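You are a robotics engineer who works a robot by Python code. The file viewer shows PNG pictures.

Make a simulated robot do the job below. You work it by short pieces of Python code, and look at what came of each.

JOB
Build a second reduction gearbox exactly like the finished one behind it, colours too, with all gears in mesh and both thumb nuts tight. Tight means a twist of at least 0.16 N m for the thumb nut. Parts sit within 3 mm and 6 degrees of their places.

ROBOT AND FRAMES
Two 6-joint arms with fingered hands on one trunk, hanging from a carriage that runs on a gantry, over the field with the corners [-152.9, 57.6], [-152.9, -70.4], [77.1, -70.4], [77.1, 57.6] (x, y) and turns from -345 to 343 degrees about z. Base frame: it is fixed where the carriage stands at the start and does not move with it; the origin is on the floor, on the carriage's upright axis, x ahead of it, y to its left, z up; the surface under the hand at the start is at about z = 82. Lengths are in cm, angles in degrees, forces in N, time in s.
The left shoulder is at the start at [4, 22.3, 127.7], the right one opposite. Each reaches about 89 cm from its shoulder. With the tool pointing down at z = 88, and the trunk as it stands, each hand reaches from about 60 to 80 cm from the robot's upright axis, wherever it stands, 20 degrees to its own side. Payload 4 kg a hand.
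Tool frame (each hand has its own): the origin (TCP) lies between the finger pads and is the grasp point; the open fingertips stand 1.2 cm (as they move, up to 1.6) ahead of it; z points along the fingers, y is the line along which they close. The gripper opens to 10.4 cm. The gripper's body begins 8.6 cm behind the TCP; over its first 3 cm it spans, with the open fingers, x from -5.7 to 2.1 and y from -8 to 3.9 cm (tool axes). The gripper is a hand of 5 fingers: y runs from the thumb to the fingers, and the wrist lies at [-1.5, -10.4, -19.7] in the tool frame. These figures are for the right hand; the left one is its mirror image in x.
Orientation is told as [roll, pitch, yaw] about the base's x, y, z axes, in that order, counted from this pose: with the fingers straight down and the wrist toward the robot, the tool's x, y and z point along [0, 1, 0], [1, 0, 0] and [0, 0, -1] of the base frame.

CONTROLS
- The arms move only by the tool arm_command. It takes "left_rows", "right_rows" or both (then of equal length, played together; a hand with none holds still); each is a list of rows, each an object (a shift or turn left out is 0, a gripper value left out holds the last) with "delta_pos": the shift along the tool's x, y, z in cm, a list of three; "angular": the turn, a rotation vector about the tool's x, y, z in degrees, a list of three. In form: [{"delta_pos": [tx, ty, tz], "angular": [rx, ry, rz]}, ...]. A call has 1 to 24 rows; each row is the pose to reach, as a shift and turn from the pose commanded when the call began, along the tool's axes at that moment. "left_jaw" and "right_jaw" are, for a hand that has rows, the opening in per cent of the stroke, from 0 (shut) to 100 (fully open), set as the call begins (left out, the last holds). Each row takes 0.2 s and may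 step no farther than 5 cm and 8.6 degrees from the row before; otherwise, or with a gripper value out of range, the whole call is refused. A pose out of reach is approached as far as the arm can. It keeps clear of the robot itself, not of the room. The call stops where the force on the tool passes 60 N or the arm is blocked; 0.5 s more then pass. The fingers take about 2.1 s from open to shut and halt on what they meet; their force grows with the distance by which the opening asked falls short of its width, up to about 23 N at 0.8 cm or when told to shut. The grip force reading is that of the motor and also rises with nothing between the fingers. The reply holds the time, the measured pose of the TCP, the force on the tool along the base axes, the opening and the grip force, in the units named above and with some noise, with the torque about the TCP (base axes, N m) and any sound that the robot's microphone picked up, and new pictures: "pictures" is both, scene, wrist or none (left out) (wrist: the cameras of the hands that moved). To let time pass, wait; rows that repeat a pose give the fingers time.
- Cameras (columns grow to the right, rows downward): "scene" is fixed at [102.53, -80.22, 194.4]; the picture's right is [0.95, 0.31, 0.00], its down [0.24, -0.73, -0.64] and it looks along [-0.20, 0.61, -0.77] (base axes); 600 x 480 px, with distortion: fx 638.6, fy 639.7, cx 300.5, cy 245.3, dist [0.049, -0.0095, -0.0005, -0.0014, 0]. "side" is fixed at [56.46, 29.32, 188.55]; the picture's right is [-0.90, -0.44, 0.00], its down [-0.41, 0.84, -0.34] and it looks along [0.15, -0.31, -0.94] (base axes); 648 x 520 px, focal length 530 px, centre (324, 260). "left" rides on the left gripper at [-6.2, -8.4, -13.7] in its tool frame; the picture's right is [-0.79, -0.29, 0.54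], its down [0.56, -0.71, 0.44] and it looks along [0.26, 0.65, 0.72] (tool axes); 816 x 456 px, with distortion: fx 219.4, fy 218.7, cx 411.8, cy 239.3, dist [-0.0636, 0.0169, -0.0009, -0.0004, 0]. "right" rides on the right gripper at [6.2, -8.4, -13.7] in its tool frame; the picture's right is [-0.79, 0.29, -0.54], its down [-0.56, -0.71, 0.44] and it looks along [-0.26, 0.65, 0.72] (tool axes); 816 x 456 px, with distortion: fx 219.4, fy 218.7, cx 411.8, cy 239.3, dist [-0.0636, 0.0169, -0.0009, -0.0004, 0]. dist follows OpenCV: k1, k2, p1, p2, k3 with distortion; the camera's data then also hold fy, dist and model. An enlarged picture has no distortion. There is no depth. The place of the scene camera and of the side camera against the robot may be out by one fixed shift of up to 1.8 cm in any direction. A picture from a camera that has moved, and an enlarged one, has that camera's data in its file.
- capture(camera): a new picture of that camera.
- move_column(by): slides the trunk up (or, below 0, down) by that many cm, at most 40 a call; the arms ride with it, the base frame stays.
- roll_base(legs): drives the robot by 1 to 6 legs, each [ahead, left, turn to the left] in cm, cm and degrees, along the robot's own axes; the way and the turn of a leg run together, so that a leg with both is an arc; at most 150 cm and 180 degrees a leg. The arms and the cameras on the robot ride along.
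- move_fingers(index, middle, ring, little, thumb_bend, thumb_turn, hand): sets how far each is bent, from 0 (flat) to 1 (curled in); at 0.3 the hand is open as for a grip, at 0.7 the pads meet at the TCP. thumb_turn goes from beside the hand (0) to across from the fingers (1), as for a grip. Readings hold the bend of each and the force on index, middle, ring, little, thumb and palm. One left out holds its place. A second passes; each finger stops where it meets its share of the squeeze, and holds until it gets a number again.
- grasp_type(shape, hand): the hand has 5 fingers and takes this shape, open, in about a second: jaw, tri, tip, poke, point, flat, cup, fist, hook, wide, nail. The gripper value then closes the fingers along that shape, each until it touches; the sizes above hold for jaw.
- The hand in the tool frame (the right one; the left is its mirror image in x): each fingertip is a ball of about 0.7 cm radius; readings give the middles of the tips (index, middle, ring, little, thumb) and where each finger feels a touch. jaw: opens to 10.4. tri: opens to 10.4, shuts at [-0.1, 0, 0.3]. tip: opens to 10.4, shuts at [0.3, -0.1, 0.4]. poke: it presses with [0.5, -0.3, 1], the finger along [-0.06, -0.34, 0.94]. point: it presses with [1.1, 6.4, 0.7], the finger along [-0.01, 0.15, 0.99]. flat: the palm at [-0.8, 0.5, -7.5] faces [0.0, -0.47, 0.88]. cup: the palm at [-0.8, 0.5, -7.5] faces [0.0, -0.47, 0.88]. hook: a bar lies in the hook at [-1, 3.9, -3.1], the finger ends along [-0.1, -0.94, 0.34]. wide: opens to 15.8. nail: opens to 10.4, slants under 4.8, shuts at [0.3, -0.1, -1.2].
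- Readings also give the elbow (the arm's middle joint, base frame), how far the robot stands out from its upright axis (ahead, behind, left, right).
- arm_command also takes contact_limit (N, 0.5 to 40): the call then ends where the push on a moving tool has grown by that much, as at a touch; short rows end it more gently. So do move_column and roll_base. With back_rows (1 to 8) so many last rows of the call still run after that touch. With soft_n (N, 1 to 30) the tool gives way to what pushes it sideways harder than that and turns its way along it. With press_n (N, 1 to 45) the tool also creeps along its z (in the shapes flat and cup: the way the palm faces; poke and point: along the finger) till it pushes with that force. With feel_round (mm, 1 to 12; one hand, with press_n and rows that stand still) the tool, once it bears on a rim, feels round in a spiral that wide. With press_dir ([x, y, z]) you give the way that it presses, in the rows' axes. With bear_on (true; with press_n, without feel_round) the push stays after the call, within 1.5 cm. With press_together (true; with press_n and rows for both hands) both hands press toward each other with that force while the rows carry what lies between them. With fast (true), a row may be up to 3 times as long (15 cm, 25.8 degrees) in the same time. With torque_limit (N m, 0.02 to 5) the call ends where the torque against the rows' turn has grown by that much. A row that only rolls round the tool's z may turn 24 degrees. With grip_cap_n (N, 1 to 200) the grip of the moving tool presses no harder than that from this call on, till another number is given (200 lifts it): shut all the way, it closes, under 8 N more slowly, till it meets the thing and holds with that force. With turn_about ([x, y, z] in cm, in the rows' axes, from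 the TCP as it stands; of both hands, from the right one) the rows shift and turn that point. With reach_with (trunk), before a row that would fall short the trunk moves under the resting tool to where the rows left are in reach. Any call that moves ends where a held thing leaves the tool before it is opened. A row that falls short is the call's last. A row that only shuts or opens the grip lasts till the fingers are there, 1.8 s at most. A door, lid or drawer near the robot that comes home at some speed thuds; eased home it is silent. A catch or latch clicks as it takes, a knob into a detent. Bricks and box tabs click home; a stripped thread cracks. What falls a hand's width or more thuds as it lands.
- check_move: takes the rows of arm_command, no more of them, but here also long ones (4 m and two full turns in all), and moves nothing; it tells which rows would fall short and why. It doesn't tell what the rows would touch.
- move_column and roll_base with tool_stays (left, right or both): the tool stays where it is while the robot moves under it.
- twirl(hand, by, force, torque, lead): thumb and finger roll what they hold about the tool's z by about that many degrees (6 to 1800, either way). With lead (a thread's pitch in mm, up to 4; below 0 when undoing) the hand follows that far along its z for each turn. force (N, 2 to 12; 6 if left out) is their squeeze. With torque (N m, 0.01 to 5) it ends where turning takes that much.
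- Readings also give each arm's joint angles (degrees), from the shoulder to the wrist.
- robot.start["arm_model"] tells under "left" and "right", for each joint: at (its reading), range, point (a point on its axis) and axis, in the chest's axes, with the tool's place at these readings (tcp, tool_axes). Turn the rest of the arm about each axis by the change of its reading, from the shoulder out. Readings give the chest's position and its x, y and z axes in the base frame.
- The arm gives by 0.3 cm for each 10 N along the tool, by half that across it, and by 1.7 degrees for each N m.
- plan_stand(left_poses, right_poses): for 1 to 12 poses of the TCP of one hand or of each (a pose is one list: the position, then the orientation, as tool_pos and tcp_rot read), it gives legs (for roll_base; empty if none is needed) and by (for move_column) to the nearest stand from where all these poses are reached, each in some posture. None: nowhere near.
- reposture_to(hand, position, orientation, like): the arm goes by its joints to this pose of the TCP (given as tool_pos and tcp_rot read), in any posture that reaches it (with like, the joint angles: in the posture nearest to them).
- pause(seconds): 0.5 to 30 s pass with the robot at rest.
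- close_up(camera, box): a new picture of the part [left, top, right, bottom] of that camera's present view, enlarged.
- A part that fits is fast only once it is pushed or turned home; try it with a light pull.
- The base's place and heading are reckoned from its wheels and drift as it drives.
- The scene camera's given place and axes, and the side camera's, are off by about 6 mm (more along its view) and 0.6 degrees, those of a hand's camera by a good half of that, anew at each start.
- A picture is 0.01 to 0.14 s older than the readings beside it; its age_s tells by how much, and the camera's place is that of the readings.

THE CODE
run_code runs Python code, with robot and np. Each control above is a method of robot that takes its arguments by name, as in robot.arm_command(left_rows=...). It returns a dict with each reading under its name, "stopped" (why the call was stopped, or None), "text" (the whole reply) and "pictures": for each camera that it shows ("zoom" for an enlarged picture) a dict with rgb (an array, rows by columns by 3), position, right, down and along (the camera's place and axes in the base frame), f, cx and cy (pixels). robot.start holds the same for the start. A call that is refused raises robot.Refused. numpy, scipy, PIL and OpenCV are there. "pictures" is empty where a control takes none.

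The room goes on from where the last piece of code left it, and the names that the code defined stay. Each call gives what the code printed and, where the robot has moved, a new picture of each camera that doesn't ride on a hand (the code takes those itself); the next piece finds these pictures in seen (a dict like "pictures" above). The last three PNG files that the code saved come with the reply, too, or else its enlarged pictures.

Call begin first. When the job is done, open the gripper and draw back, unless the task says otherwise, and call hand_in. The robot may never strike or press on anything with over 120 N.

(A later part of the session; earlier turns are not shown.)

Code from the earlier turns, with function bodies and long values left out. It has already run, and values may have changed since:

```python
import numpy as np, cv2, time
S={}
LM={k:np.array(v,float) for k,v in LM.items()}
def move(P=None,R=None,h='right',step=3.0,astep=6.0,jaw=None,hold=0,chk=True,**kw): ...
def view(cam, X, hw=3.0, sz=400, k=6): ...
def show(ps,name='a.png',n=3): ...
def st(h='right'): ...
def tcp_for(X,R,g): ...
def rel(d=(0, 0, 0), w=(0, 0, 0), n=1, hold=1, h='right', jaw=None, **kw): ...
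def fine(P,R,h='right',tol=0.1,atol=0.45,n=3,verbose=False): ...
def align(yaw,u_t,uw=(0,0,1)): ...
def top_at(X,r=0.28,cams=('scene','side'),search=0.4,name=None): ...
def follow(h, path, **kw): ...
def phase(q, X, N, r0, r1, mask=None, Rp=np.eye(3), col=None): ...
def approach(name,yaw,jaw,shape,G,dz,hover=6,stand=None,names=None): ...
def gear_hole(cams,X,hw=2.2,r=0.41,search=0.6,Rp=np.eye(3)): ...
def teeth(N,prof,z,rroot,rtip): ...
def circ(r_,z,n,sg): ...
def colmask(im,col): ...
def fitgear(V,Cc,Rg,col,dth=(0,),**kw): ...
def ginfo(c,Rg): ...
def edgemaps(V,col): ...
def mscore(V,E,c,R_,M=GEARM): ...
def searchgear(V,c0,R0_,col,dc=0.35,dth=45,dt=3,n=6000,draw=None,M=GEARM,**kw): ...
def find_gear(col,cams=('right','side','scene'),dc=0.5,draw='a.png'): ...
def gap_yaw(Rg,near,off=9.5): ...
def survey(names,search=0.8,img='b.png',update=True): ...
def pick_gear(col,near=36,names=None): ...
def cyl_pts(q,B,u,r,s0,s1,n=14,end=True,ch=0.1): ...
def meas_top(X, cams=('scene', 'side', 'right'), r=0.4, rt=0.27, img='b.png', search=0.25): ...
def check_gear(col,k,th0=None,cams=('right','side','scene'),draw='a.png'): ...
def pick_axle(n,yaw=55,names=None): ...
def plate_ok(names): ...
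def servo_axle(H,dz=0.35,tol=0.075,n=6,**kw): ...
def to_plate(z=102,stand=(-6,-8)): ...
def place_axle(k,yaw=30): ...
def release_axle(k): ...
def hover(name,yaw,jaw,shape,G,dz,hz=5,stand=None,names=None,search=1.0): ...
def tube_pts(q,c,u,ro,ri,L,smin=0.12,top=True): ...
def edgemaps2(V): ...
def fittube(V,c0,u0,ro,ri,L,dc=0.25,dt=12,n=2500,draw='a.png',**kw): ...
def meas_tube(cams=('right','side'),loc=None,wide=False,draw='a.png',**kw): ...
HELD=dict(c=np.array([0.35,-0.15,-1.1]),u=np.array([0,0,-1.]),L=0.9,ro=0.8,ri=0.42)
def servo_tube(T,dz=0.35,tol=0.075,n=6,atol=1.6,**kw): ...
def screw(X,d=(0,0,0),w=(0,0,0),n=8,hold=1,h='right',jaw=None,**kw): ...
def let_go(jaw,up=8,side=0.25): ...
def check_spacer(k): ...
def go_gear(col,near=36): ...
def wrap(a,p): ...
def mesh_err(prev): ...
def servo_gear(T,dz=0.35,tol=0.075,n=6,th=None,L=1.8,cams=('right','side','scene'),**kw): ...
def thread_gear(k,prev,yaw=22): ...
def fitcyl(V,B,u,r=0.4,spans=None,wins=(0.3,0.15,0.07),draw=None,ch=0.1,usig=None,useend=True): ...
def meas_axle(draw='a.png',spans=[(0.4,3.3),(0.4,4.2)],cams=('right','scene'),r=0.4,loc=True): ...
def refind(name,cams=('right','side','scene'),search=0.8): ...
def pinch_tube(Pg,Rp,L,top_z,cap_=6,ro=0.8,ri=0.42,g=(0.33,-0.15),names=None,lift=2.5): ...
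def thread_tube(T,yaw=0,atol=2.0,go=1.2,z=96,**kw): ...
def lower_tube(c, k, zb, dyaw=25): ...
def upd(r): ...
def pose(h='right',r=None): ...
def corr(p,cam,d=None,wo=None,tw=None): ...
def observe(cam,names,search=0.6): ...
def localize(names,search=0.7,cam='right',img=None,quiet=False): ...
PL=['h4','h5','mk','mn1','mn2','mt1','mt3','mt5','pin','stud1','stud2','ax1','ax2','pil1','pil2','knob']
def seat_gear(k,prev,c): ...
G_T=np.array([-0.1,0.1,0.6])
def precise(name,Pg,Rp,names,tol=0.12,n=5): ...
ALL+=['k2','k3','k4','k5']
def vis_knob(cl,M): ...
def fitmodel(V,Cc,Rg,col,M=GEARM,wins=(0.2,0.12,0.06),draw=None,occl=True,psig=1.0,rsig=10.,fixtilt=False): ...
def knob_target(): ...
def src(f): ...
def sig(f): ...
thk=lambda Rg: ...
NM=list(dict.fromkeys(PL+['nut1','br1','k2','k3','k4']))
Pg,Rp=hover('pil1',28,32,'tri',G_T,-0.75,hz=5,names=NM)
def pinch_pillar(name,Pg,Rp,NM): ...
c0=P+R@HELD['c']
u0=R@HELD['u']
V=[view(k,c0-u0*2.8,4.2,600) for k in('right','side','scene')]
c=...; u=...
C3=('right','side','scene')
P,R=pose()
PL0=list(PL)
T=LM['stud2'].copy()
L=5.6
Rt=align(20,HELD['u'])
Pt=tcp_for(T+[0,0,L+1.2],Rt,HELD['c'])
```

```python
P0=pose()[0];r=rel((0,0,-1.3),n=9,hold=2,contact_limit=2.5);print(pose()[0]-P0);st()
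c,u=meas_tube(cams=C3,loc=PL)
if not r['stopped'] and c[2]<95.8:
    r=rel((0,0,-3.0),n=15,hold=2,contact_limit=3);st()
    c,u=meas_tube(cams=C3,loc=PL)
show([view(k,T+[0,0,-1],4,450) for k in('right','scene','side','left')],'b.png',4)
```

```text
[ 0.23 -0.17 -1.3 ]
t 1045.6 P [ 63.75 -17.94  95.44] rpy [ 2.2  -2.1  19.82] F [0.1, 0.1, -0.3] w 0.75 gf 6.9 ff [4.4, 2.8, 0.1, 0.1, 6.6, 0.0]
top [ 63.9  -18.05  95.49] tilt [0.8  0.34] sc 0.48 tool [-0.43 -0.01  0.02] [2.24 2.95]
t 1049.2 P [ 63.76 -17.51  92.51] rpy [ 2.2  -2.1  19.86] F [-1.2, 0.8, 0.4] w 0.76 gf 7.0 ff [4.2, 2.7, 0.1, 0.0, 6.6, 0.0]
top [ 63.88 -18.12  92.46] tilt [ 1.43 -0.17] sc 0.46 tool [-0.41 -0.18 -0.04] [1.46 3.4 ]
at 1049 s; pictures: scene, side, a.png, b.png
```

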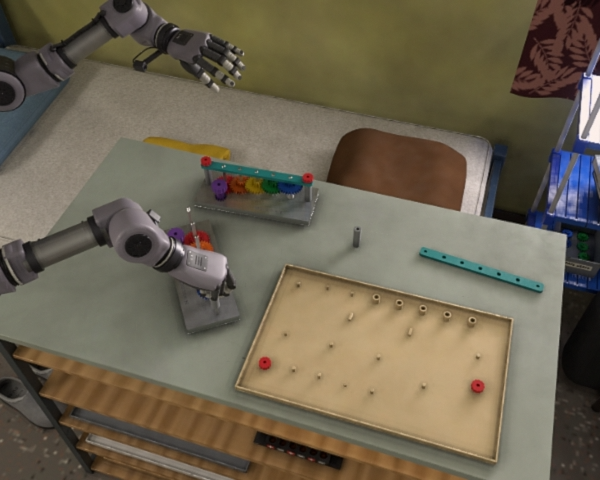

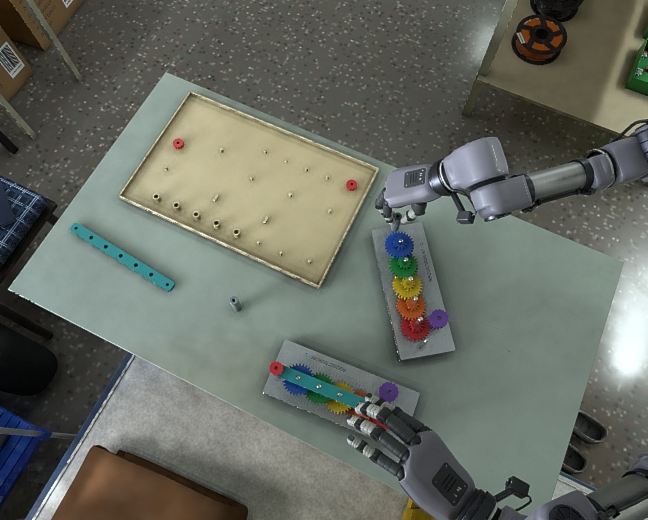

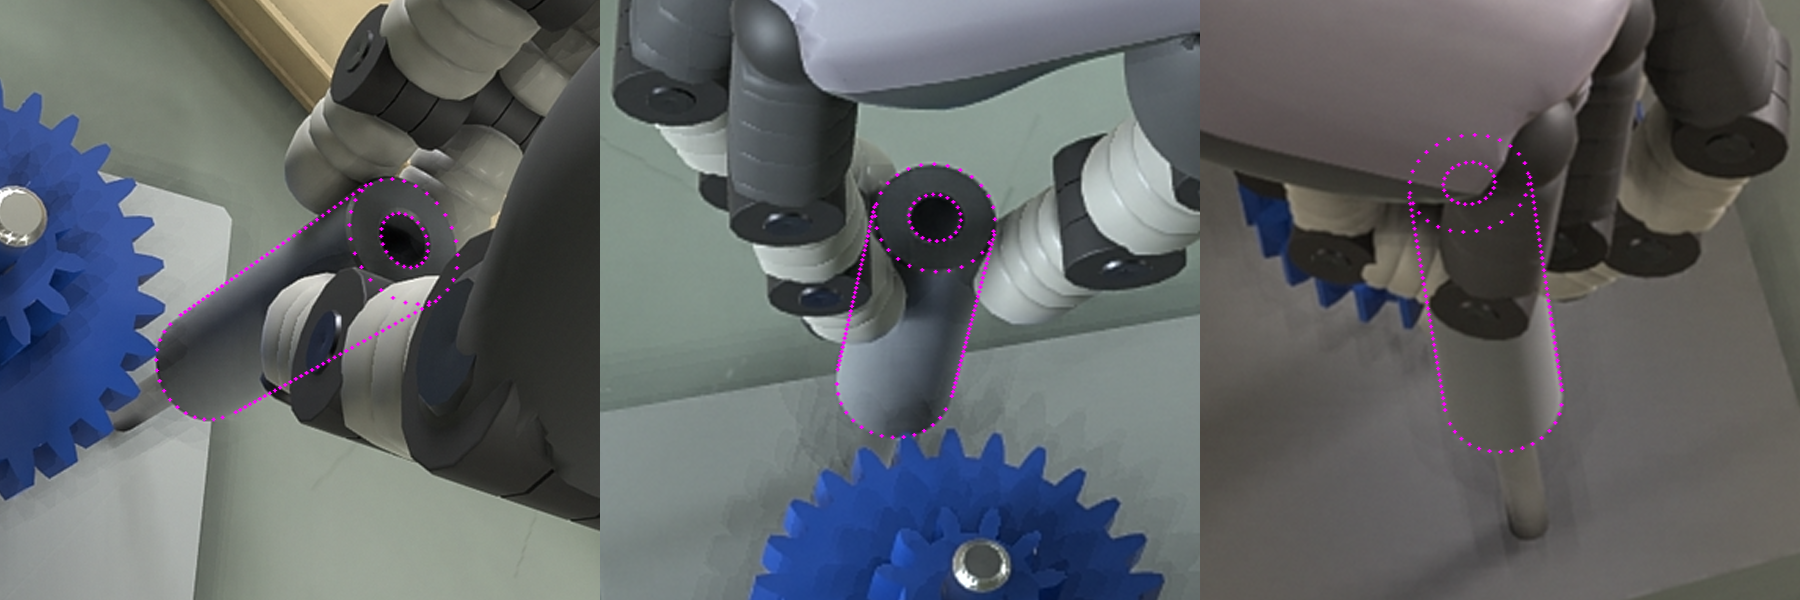

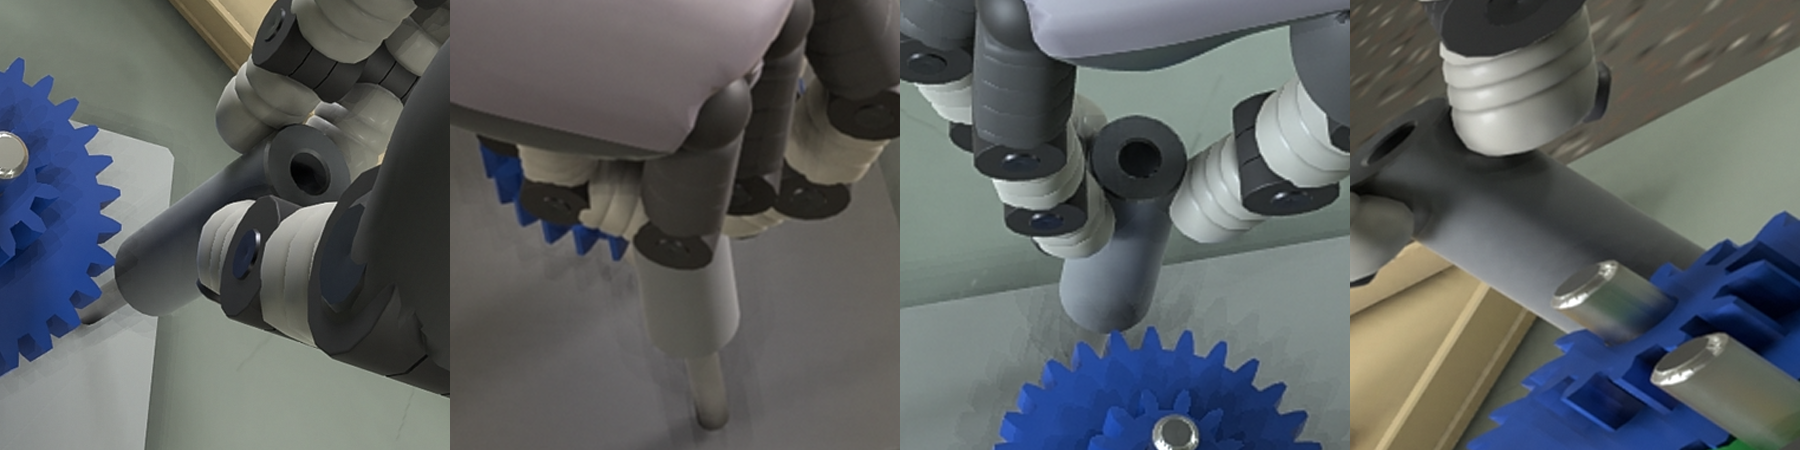

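```python
r=rel((-0.12,0.05,-3.15),n=18,hold=2,contact_limit=3);st()
c,u=meas_tube(cams=C3,loc=PL)
assert c[2]<89.7
r=rel(jaw=24,hold=5);st()
r=rel((0,0,8),n=14,hold=0,contact_limit=4);assert not r['stopped']
P,R=pose();move([70,-10,101],[0,0,25],step=2,hold=2);localize(PL)
X=np.array([T[0],T[1],89.22]);V=[view(k,X-[0,0,1.5],4.5,600) for k in C3]
c,u,sc=fittube(V,X,np.array([0,0,1.]),0.85,0.34,5.6,dc=0.15,dt=1,n=500,draw='b.png');print(c-X,np.degrees(u[:2]),sc)
plate_ok(['stud1','nk','ax1'])
```

```text
t 1053.4 P [ 63.7  -17.62  89.2 ] rpy [ 2.2 -2.1 19.8] F [0.0, -0.4, 0.1] w 0.73 gf 4.7 ff [3.2, 2.0, 0.1, 0.0, 4.0, 0.0]
top [ 63.76 -18.09  89.21] tilt [ 0.05 -0.66] sc 0.31 tool [-0.38  0.02 -0.11] [1.56 1.9 ]
t 1055.8 P [ 63.61 -17.72  89.1 ] rpy [ 2.2  -2.1  19.87] F [-0.6, 0.0, -0.6] w 2.17 gf 0.0 ff [0.0, 0.0, 0.0, 0.1, 0.0, 0.0]
loc shift [ 0.08  0.07  0.07 -0.07 -0.04 -0.01] good ['mn2', 'mt3', 'mt5', 'ax1', 'ax2', 'pil2', 'nut1', 'br1', 'k2', 'k3'] bad []
[0.01 0.06 0.01] [-0.07  0.21] 0.5694182049666215
plate check [[0.0, 0.0, 0.0], [-0.0, 0.01, 0.0], [-0.01, -0.02, 0.0]]
at 1061 s; pictures: scene, side, a.png, b.png
```

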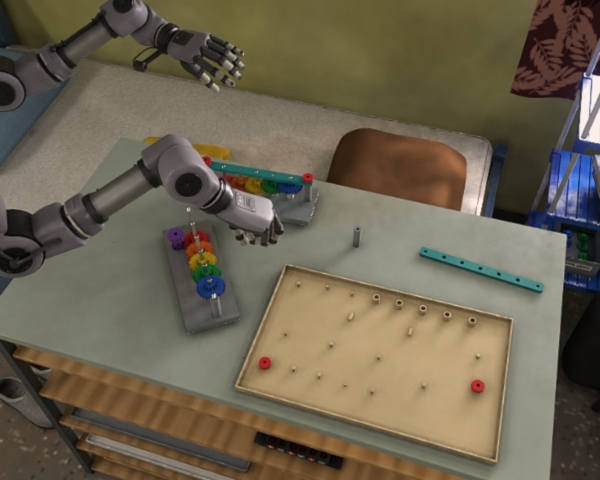

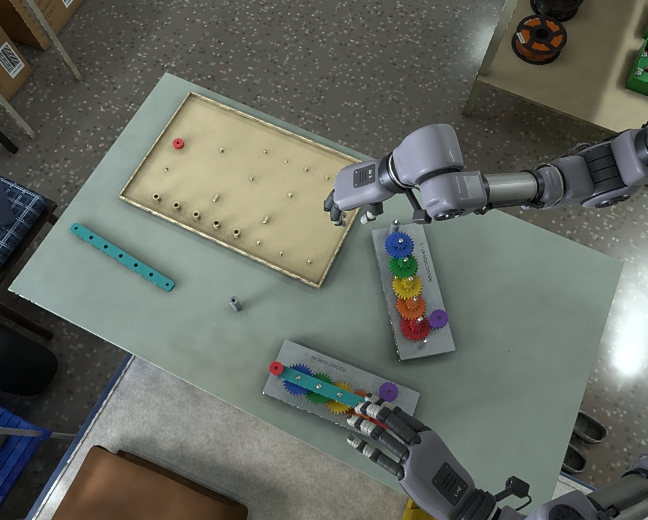

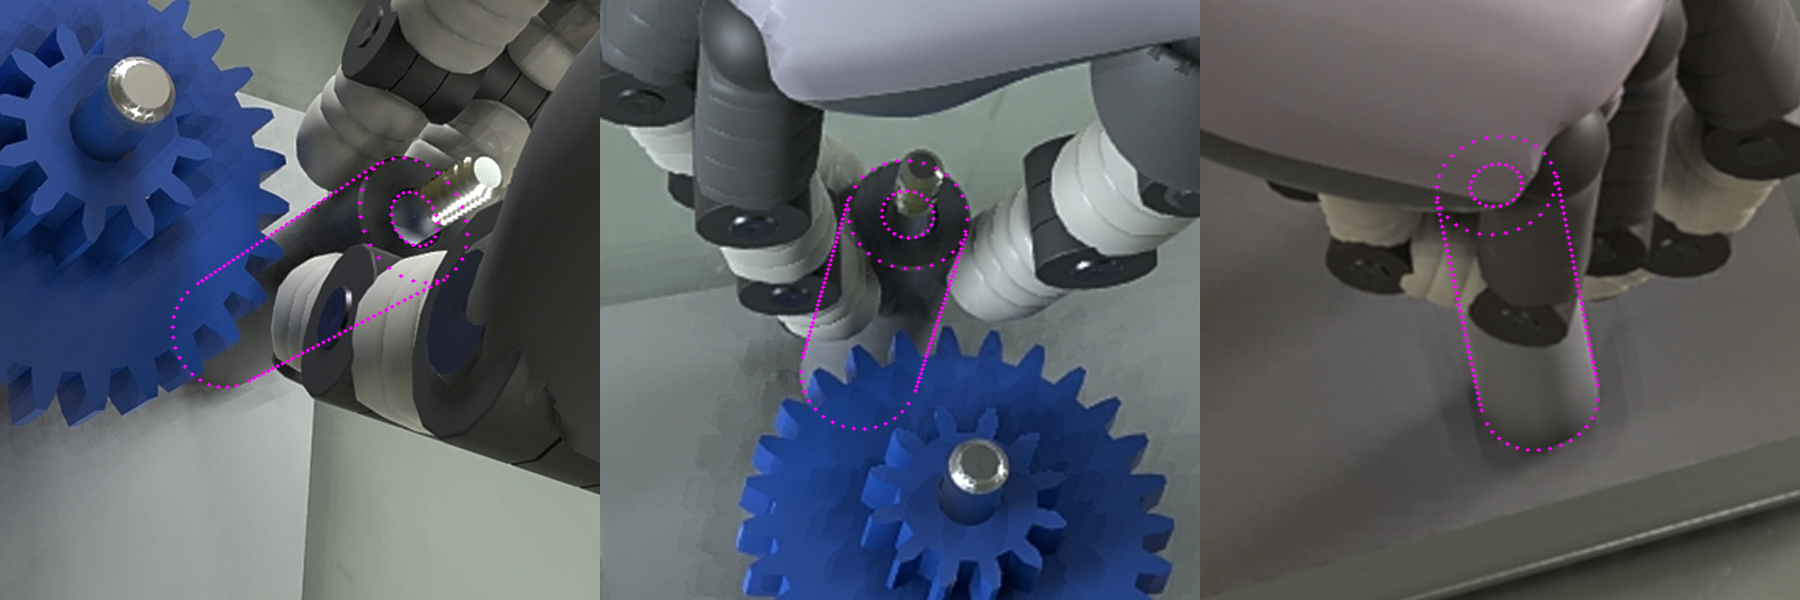

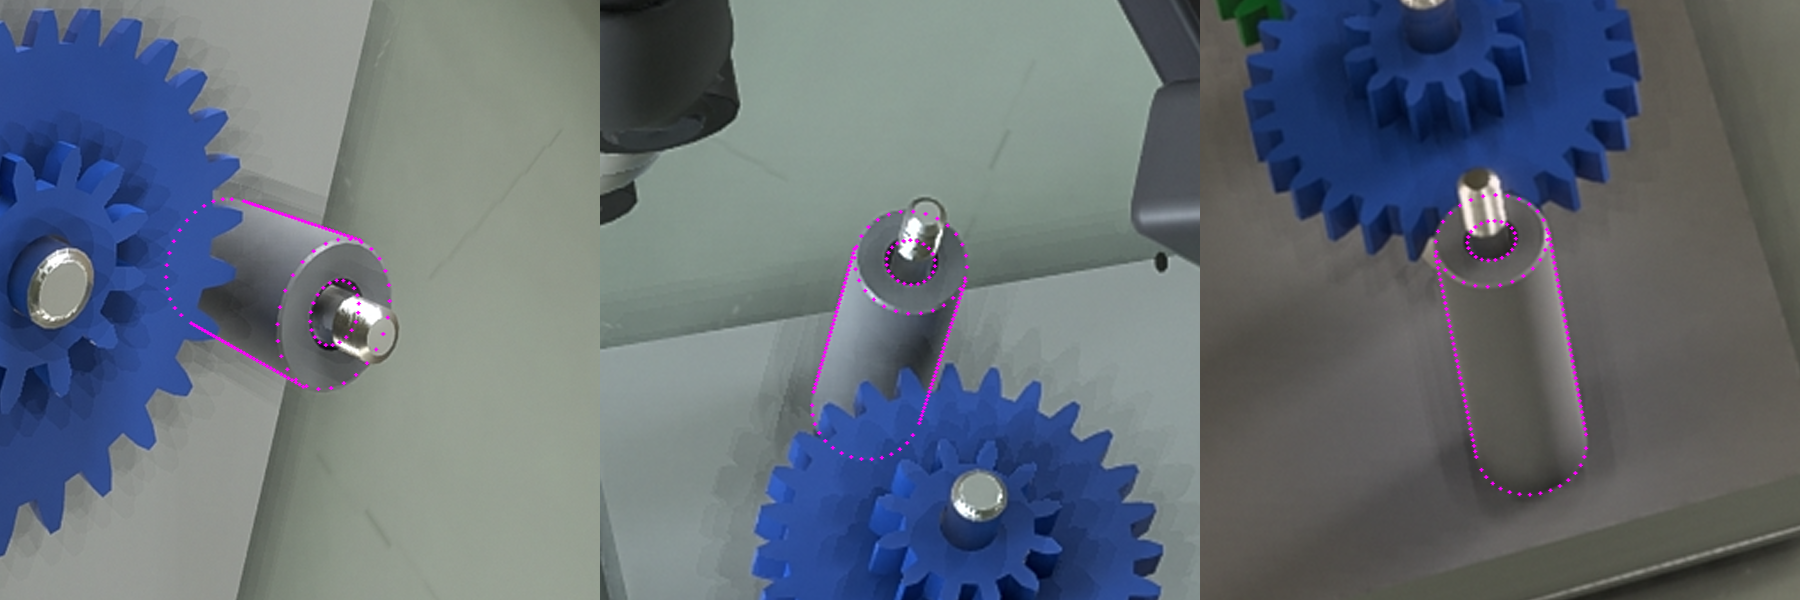

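```python
PL[:]=[n for n in PL0 if n!='pil2'];ALL.remove('pil2')
NM=['mn2','mt3','mt5','mt1','nut1','nut2','br1','br2','k2','k3','k4','k5']
Pg,Rp=hover('pil2',20,32,'tri',G_T,-0.75,hz=5,names=NM,stand=(22,3))
st();print(Pg)
show([view(k,LM['pil2']+[0,0,1],7,500) for k in('right','scene','side')],'a.png',3)
```

```text
loc shift [ 0.   -0.03 -0.05 -0.02 -0.01  0.03] good ['mn2', 'br1'] bad []
pil2 seen at [[-0.0, -0.02, 0.0], [-0.01, -0.0, 0.0], [-0.0, -0.03, 0.0]]
loc shift [-0.02  0.18 -0.03  0.18  0.03  0.01] good ['mn2', 'k2'] bad []
t 1069.8 P [85.94 10.35 92.12] rpy [ 0.1   0.1  20.16] F [0.4, -0.5, -0.6] w 3.18 gf 0.2 ff [0.0, 0.0, 0.0, 0.1, 0.2, 0.0]
[85.93 10.28 87.05]
at 1070 s; pictures: scene, side, c.png, a.png
```

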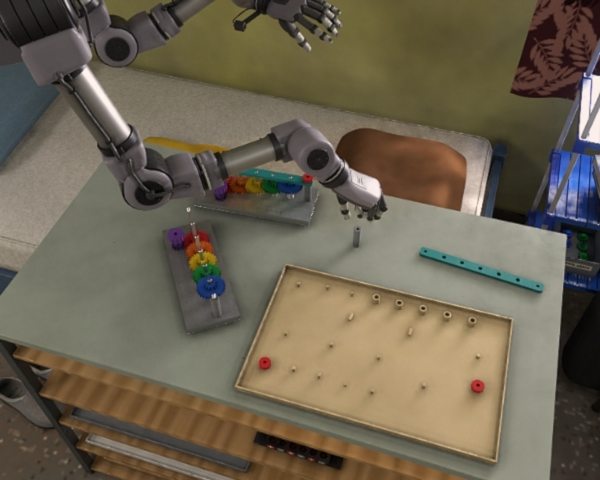

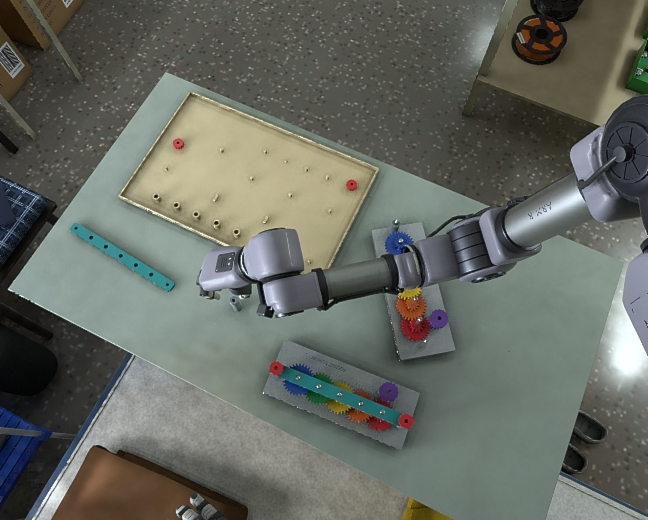

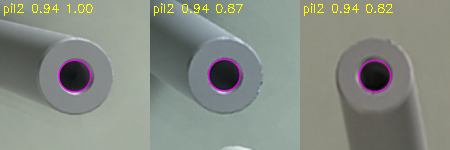

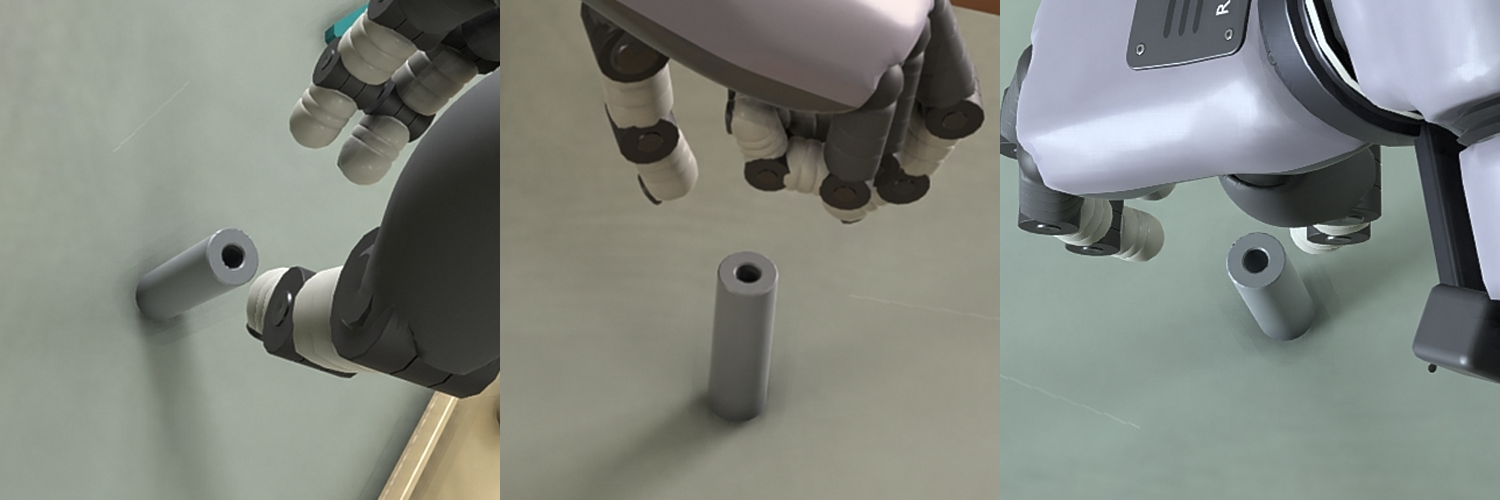

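```python
Pg=tcp_for(LM['pil2']+[0,0,-0.8],Rp,(-0.2,0.0,0.6))
def pinch_pillar(name,Pg,Rp,NM):
    nm=NM+[name]
    r=move(Pg+[0,0,1.3],Rp,step=0.6,hold=2,contact_limit=3);assert not r['stopped']
    localize(nm,search=0.4);fine(Pg+[0,0,1.3],Rp,tol=0.15)
    r=move(Pg,Rp,step=0.4,hold=2,contact_limit=3);assert not r['stopped']
    precise('',Pg,Rp,nm);st();z0=pose()[0][2]
    V=[view(k,LM[name]-[0,0,1.5],4.5,450) for k in('right','scene','side')]
    r=rel(jaw=0,hold=9,grip_cap_n=7);st();print(S['right_fingertips'],S.get('right_touch'))
    V+=[view(k,LM[name]-[0,0,1.5],4.5,450) for k in('right','scene','side')];show(V,'b.png',3)
    r=rel((0,0,2.5),n=5,hold=3);st();print(S.get('right_touch'))
    HELD.clear();HELD.update(c=np.array([-0.25,0.0,z0-87.2]),u=np.array([0,0,-1.]),L=5.6,ro=0.85,ri=0.34)
    return meas_tube(cams=('right','side','scene'),loc=None,wide=True)
c,u=pinch_pillar('pil2',Pg,Rp,NM)
```

```text
loc shift [-0.09  0.01  0.08 -0.09  0.03  0.03] good ['k2', 'pil2'] bad []
loc shift [ 0.06  0.1  -0.01 -0.07 -0.    0.09] good ['br2', 'pil2'] bad []
   err [-0.04  0.01  0.01]
t 1074.1 P [86.03 10.4  87.  ] rpy [-0.07  0.18 20.  ] F [-0.1, -0.4, -0.4] w 3.18 gf 0.0 ff [0.0, 0.1, 0.1, 0.0, 0.0, 0.0]
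t 1077.1 P [86.03 10.4  87.02] rpy [-0.1  0.  20. ] F [-1.0, -0.1, -0.1] w 0.82 gf 5.5 ff [2.4, 3.1, 0.1, 0.1, 5.5, 0.0]
[[0.77, 1.2, 0.35], [-1.02, 0.87, 0.43], [-2.71, -0.54, -6.48], [-4.34, -0.87, -7.0], [-0.03, -1.38, 0.27]] [[0.5, 0.64, 0.39], [-0.59, 0.49, 0.36], None, None, [0.01, -0.83, 0.33]]
t 1079.2 P [85.96 10.4  89.43] rpy [-0.1  0.  20. ] F [-0.9, 0.3, -0.3] w 0.81 gf 6.0 ff [1.9, 3.8, 0.1, 0.1, 5.5, 0.0]
[[0.51, 0.64, 0.39], [-0.62, 0.5, 0.38], None, None, [0.04, -0.9, 0.37]]
top [86.14 10.29 89.76] tilt [0.84 0.45] sc 0.42 tool [-0.17  0.13 -0.34] [0.03 0.95]
at 1079 s; pictures: scene, side, b.png, a.png
```

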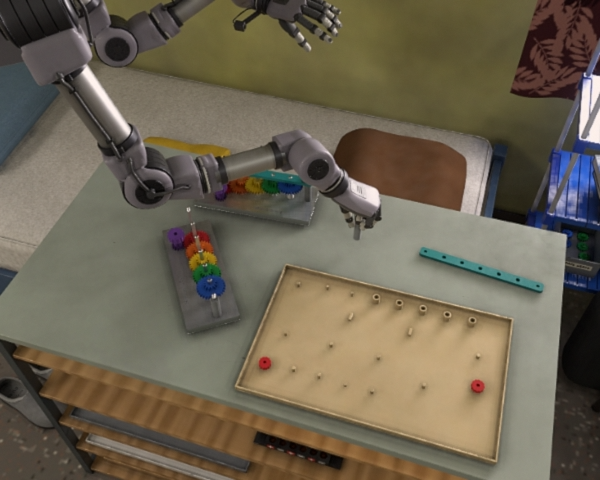

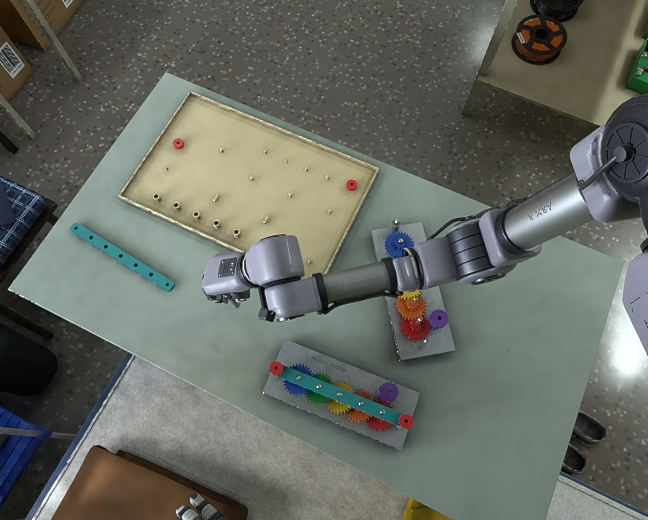

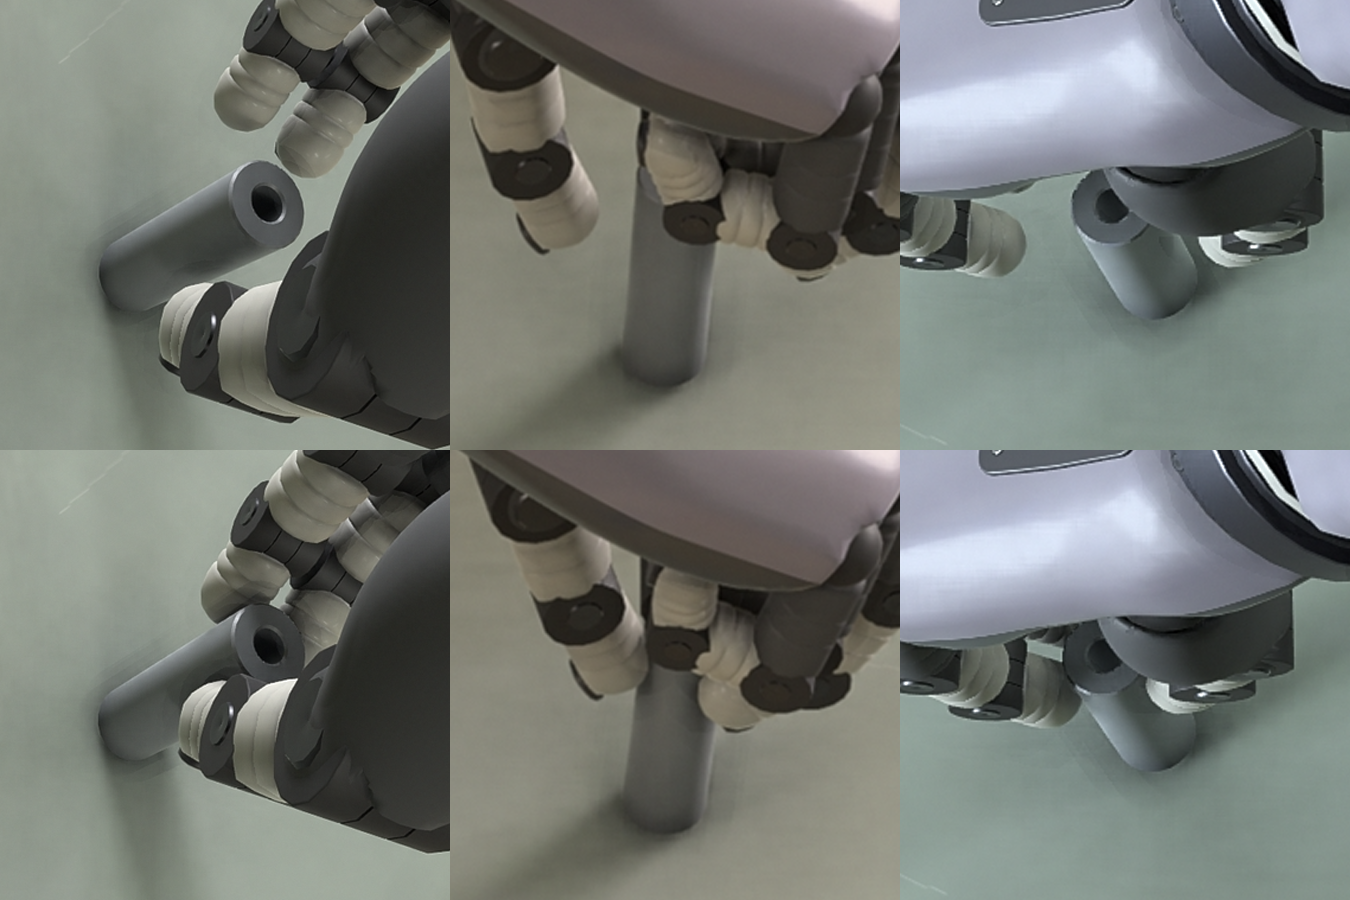

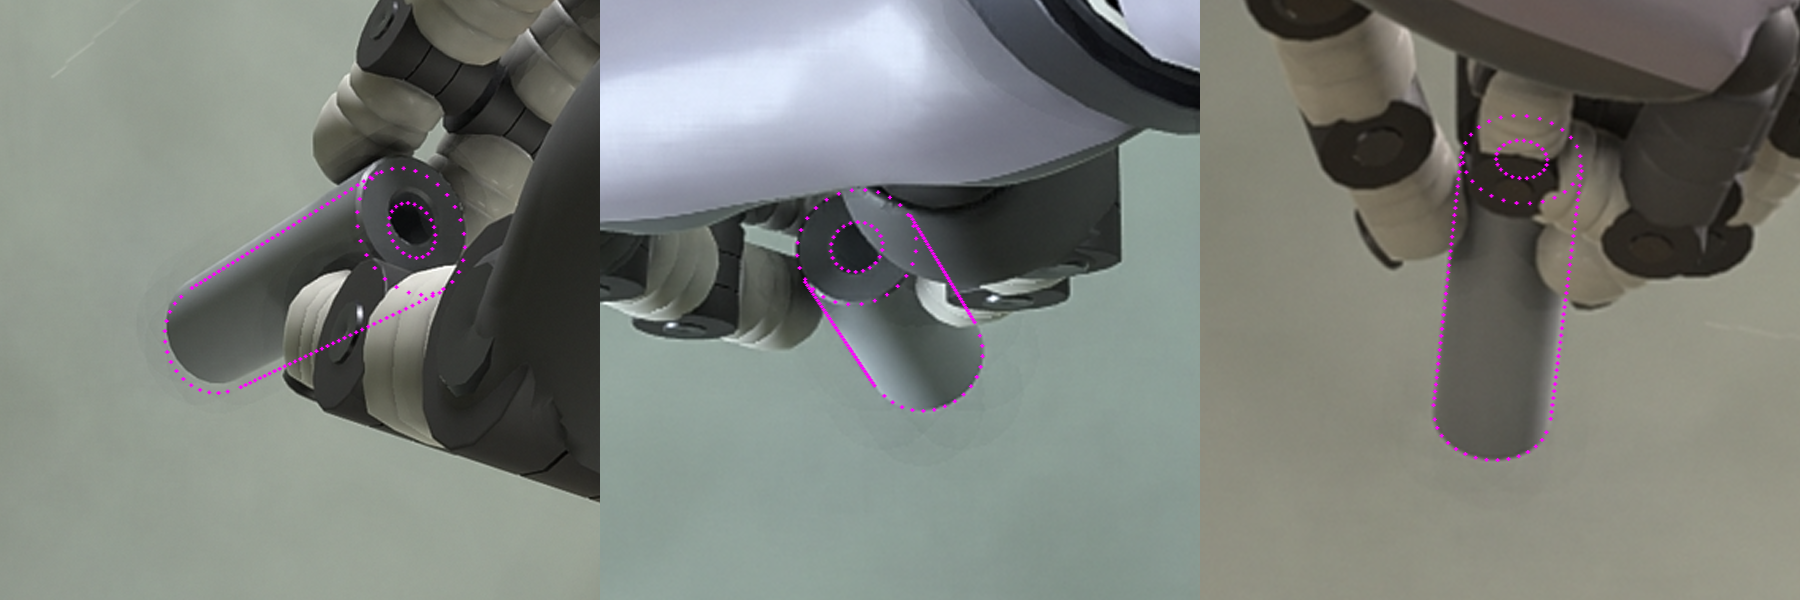

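```python
to_plate(103,stand=(-10,-2))
plate_ok(['stud1','nk','ax1'])
T=LM['stud1'].copy();L=5.6
Rt=align(12,HELD['u']);Pt=tcp_for(T+[0,0,L+2.5],Rt,HELD['c'])
move(Pt+[0,0,2.0],Rt,step=1.5,astep=4,hold=2);localize(PL);meas_tube(cams=C3,wide=True,dc=0.25,dt=4,n=2000)
Rt=align(12,HELD['u']);Pt=tcp_for(T+[0,0,L+1.2],Rt,HELD['c']);move(Pt,Rt,step=0.8,hold=2)
PL.remove('stud1')
print(servo_tube(T,atol=1.0,cams=C3));st()
show([view(k,T+[0,0,0.3],2.5,450) for k in('right','scene','side','left')],'b.png',4)
```

```text
plate check [[0.0, 0.0, 0.0]]
loc shift [-0.12 -0.14  0.1   0.01 -0.01 -0.01] good ['mk', 'mn1', 'mn2', 'mt1', 'mt3', 'stud1', 'ax1', 'nk'] bad []
top [ 49.16   1.85 101.05] tilt [0.28 0.64] sc 0.41 tool [-0.09  0.1  -0.22] [0.66 1.02]
top [49.12  1.9  97.46] tilt [-0.61 -0.9 ] sc 0.41 tool [-0.15  0.01 -0.31] [-0.26  0.2 ]
   e [ 0.04 -0.04 -0.68] w [-0.9   0.61  0.  ]
top [49.23  1.95 96.77] tilt [-0.41 -0.24] sc 0.39 tool [-0.24  0.04 -0.39] [-0.17  0.01]
   e [-0.04 -0.03  0.01] w [-0.24  0.41  0.  ]
True
t 1088.2 P [49.14  2.18 96.37] rpy [-0.02 -0.46 12.1 ] F [-0.1, -0.2, 0.3] w 0.79 gf 6.7 ff [3.2, 4.6, 0.0, 0.0, 7.1, 0.0]
at 1088 s; pictures: scene, side, a.png, b.png
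```

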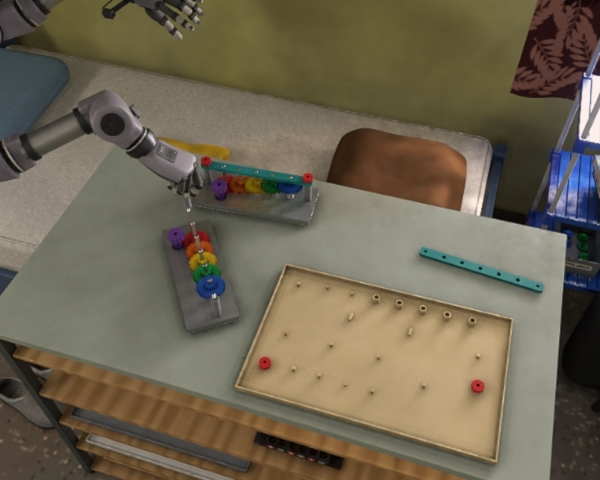

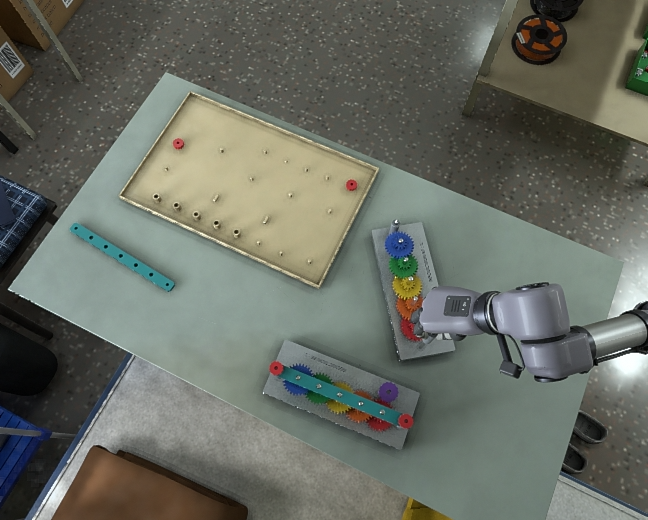

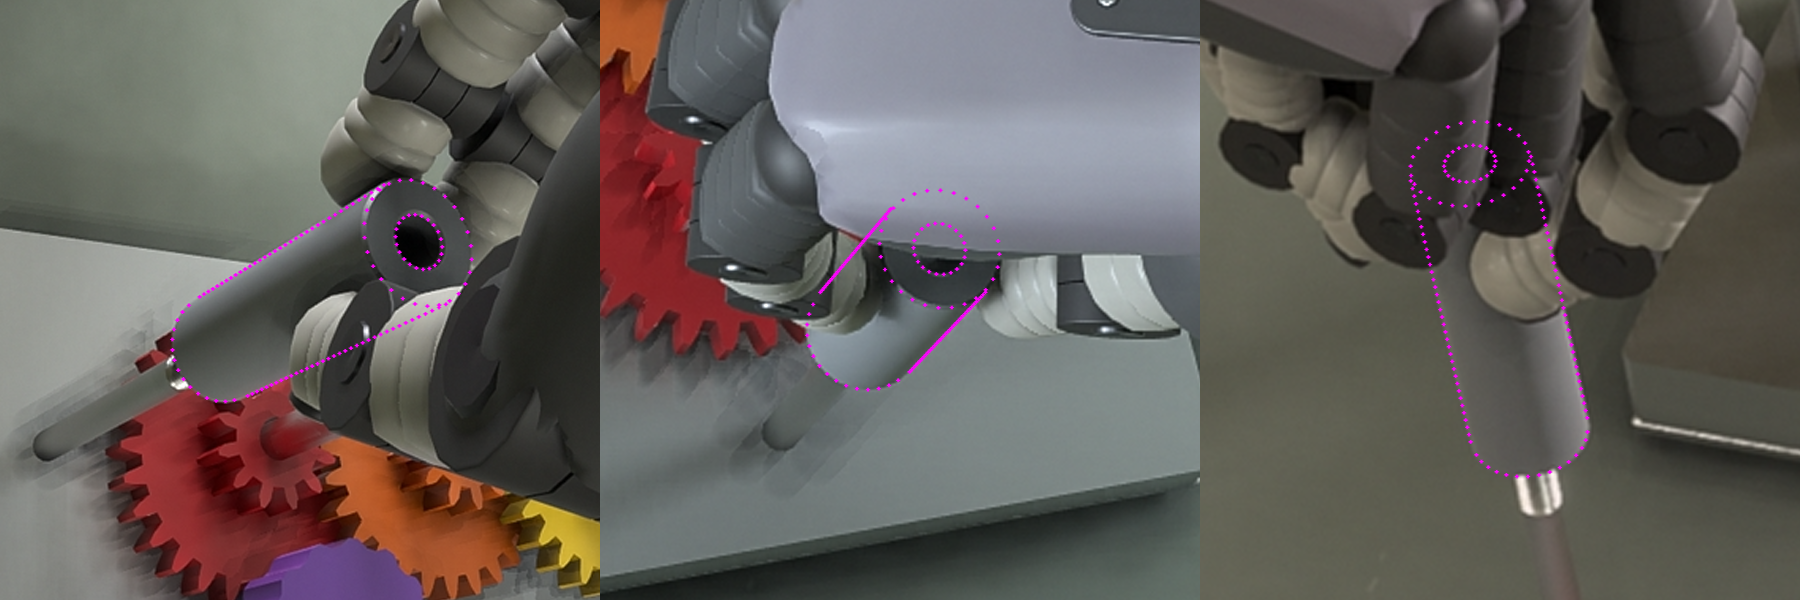

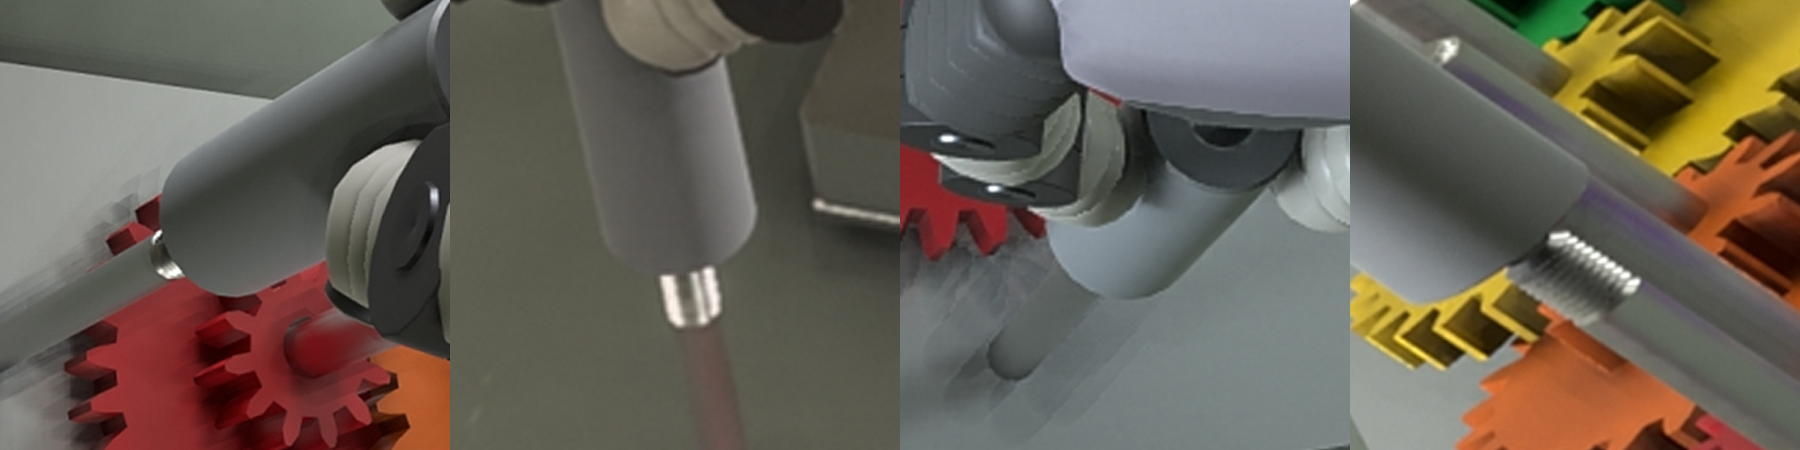

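```python
P0=pose()[0];r=rel((0,0,-1.3),n=9,hold=2,contact_limit=2.5);print(pose()[0]-P0);st()
c,u=meas_tube(cams=C3,loc=PL)
if not r['stopped'] and c[2]<95.8:
    e=(T-c)*[0.7,0.7,0];e[np.abs(e)<0.05]=0
    r=rel(e+[0,0,-4.2],n=20,hold=2,contact_limit=3);st()
    c,u=meas_tube(cams=C3,loc=PL)
show([view(k,T+[0,-1.5,-1],5,450) for k in('right','scene','side','left')],'b.png',4)
print(S['right_fingertips'])
```

```text
[ 0.01 -0.08 -1.21]
t 1090.6 P [49.15  2.1  95.16] rpy [ 0.  -0.5 12.1] F [0.0, -0.1, 0.0] w 0.79 gf 6.9 ff [3.1, 4.5, 0.0, 0.0, 7.2, 0.0]
top [49.24  2.02 95.5 ] tilt [-0.46  0.12] sc 0.39 tool [-0.09  0.12 -0.32] [ 0.17 -0.01]
t 1095.2 P [49.04  1.97 90.95] rpy [ 0.   -0.5  12.09] F [1.0, -0.1, 0.0] w 0.81 gf 6.8 ff [2.6, 4.6, 0.1, 0.0, 6.3, 0.0]
top [49.28  1.99 91.28] tilt [-0.06  0.62] sc 0.37 tool [-0.05  0.33 -0.42] [0.6  0.56]
[[0.71, 1.27, 0.45], [-0.99, 0.8, 0.4], [-2.66, -0.32, -6.51], [-4.28, -0.6, -6.98], [-0.03, -1.38, 0.27]]
at 1095 s; pictures: scene, side, a.png, b.png
```

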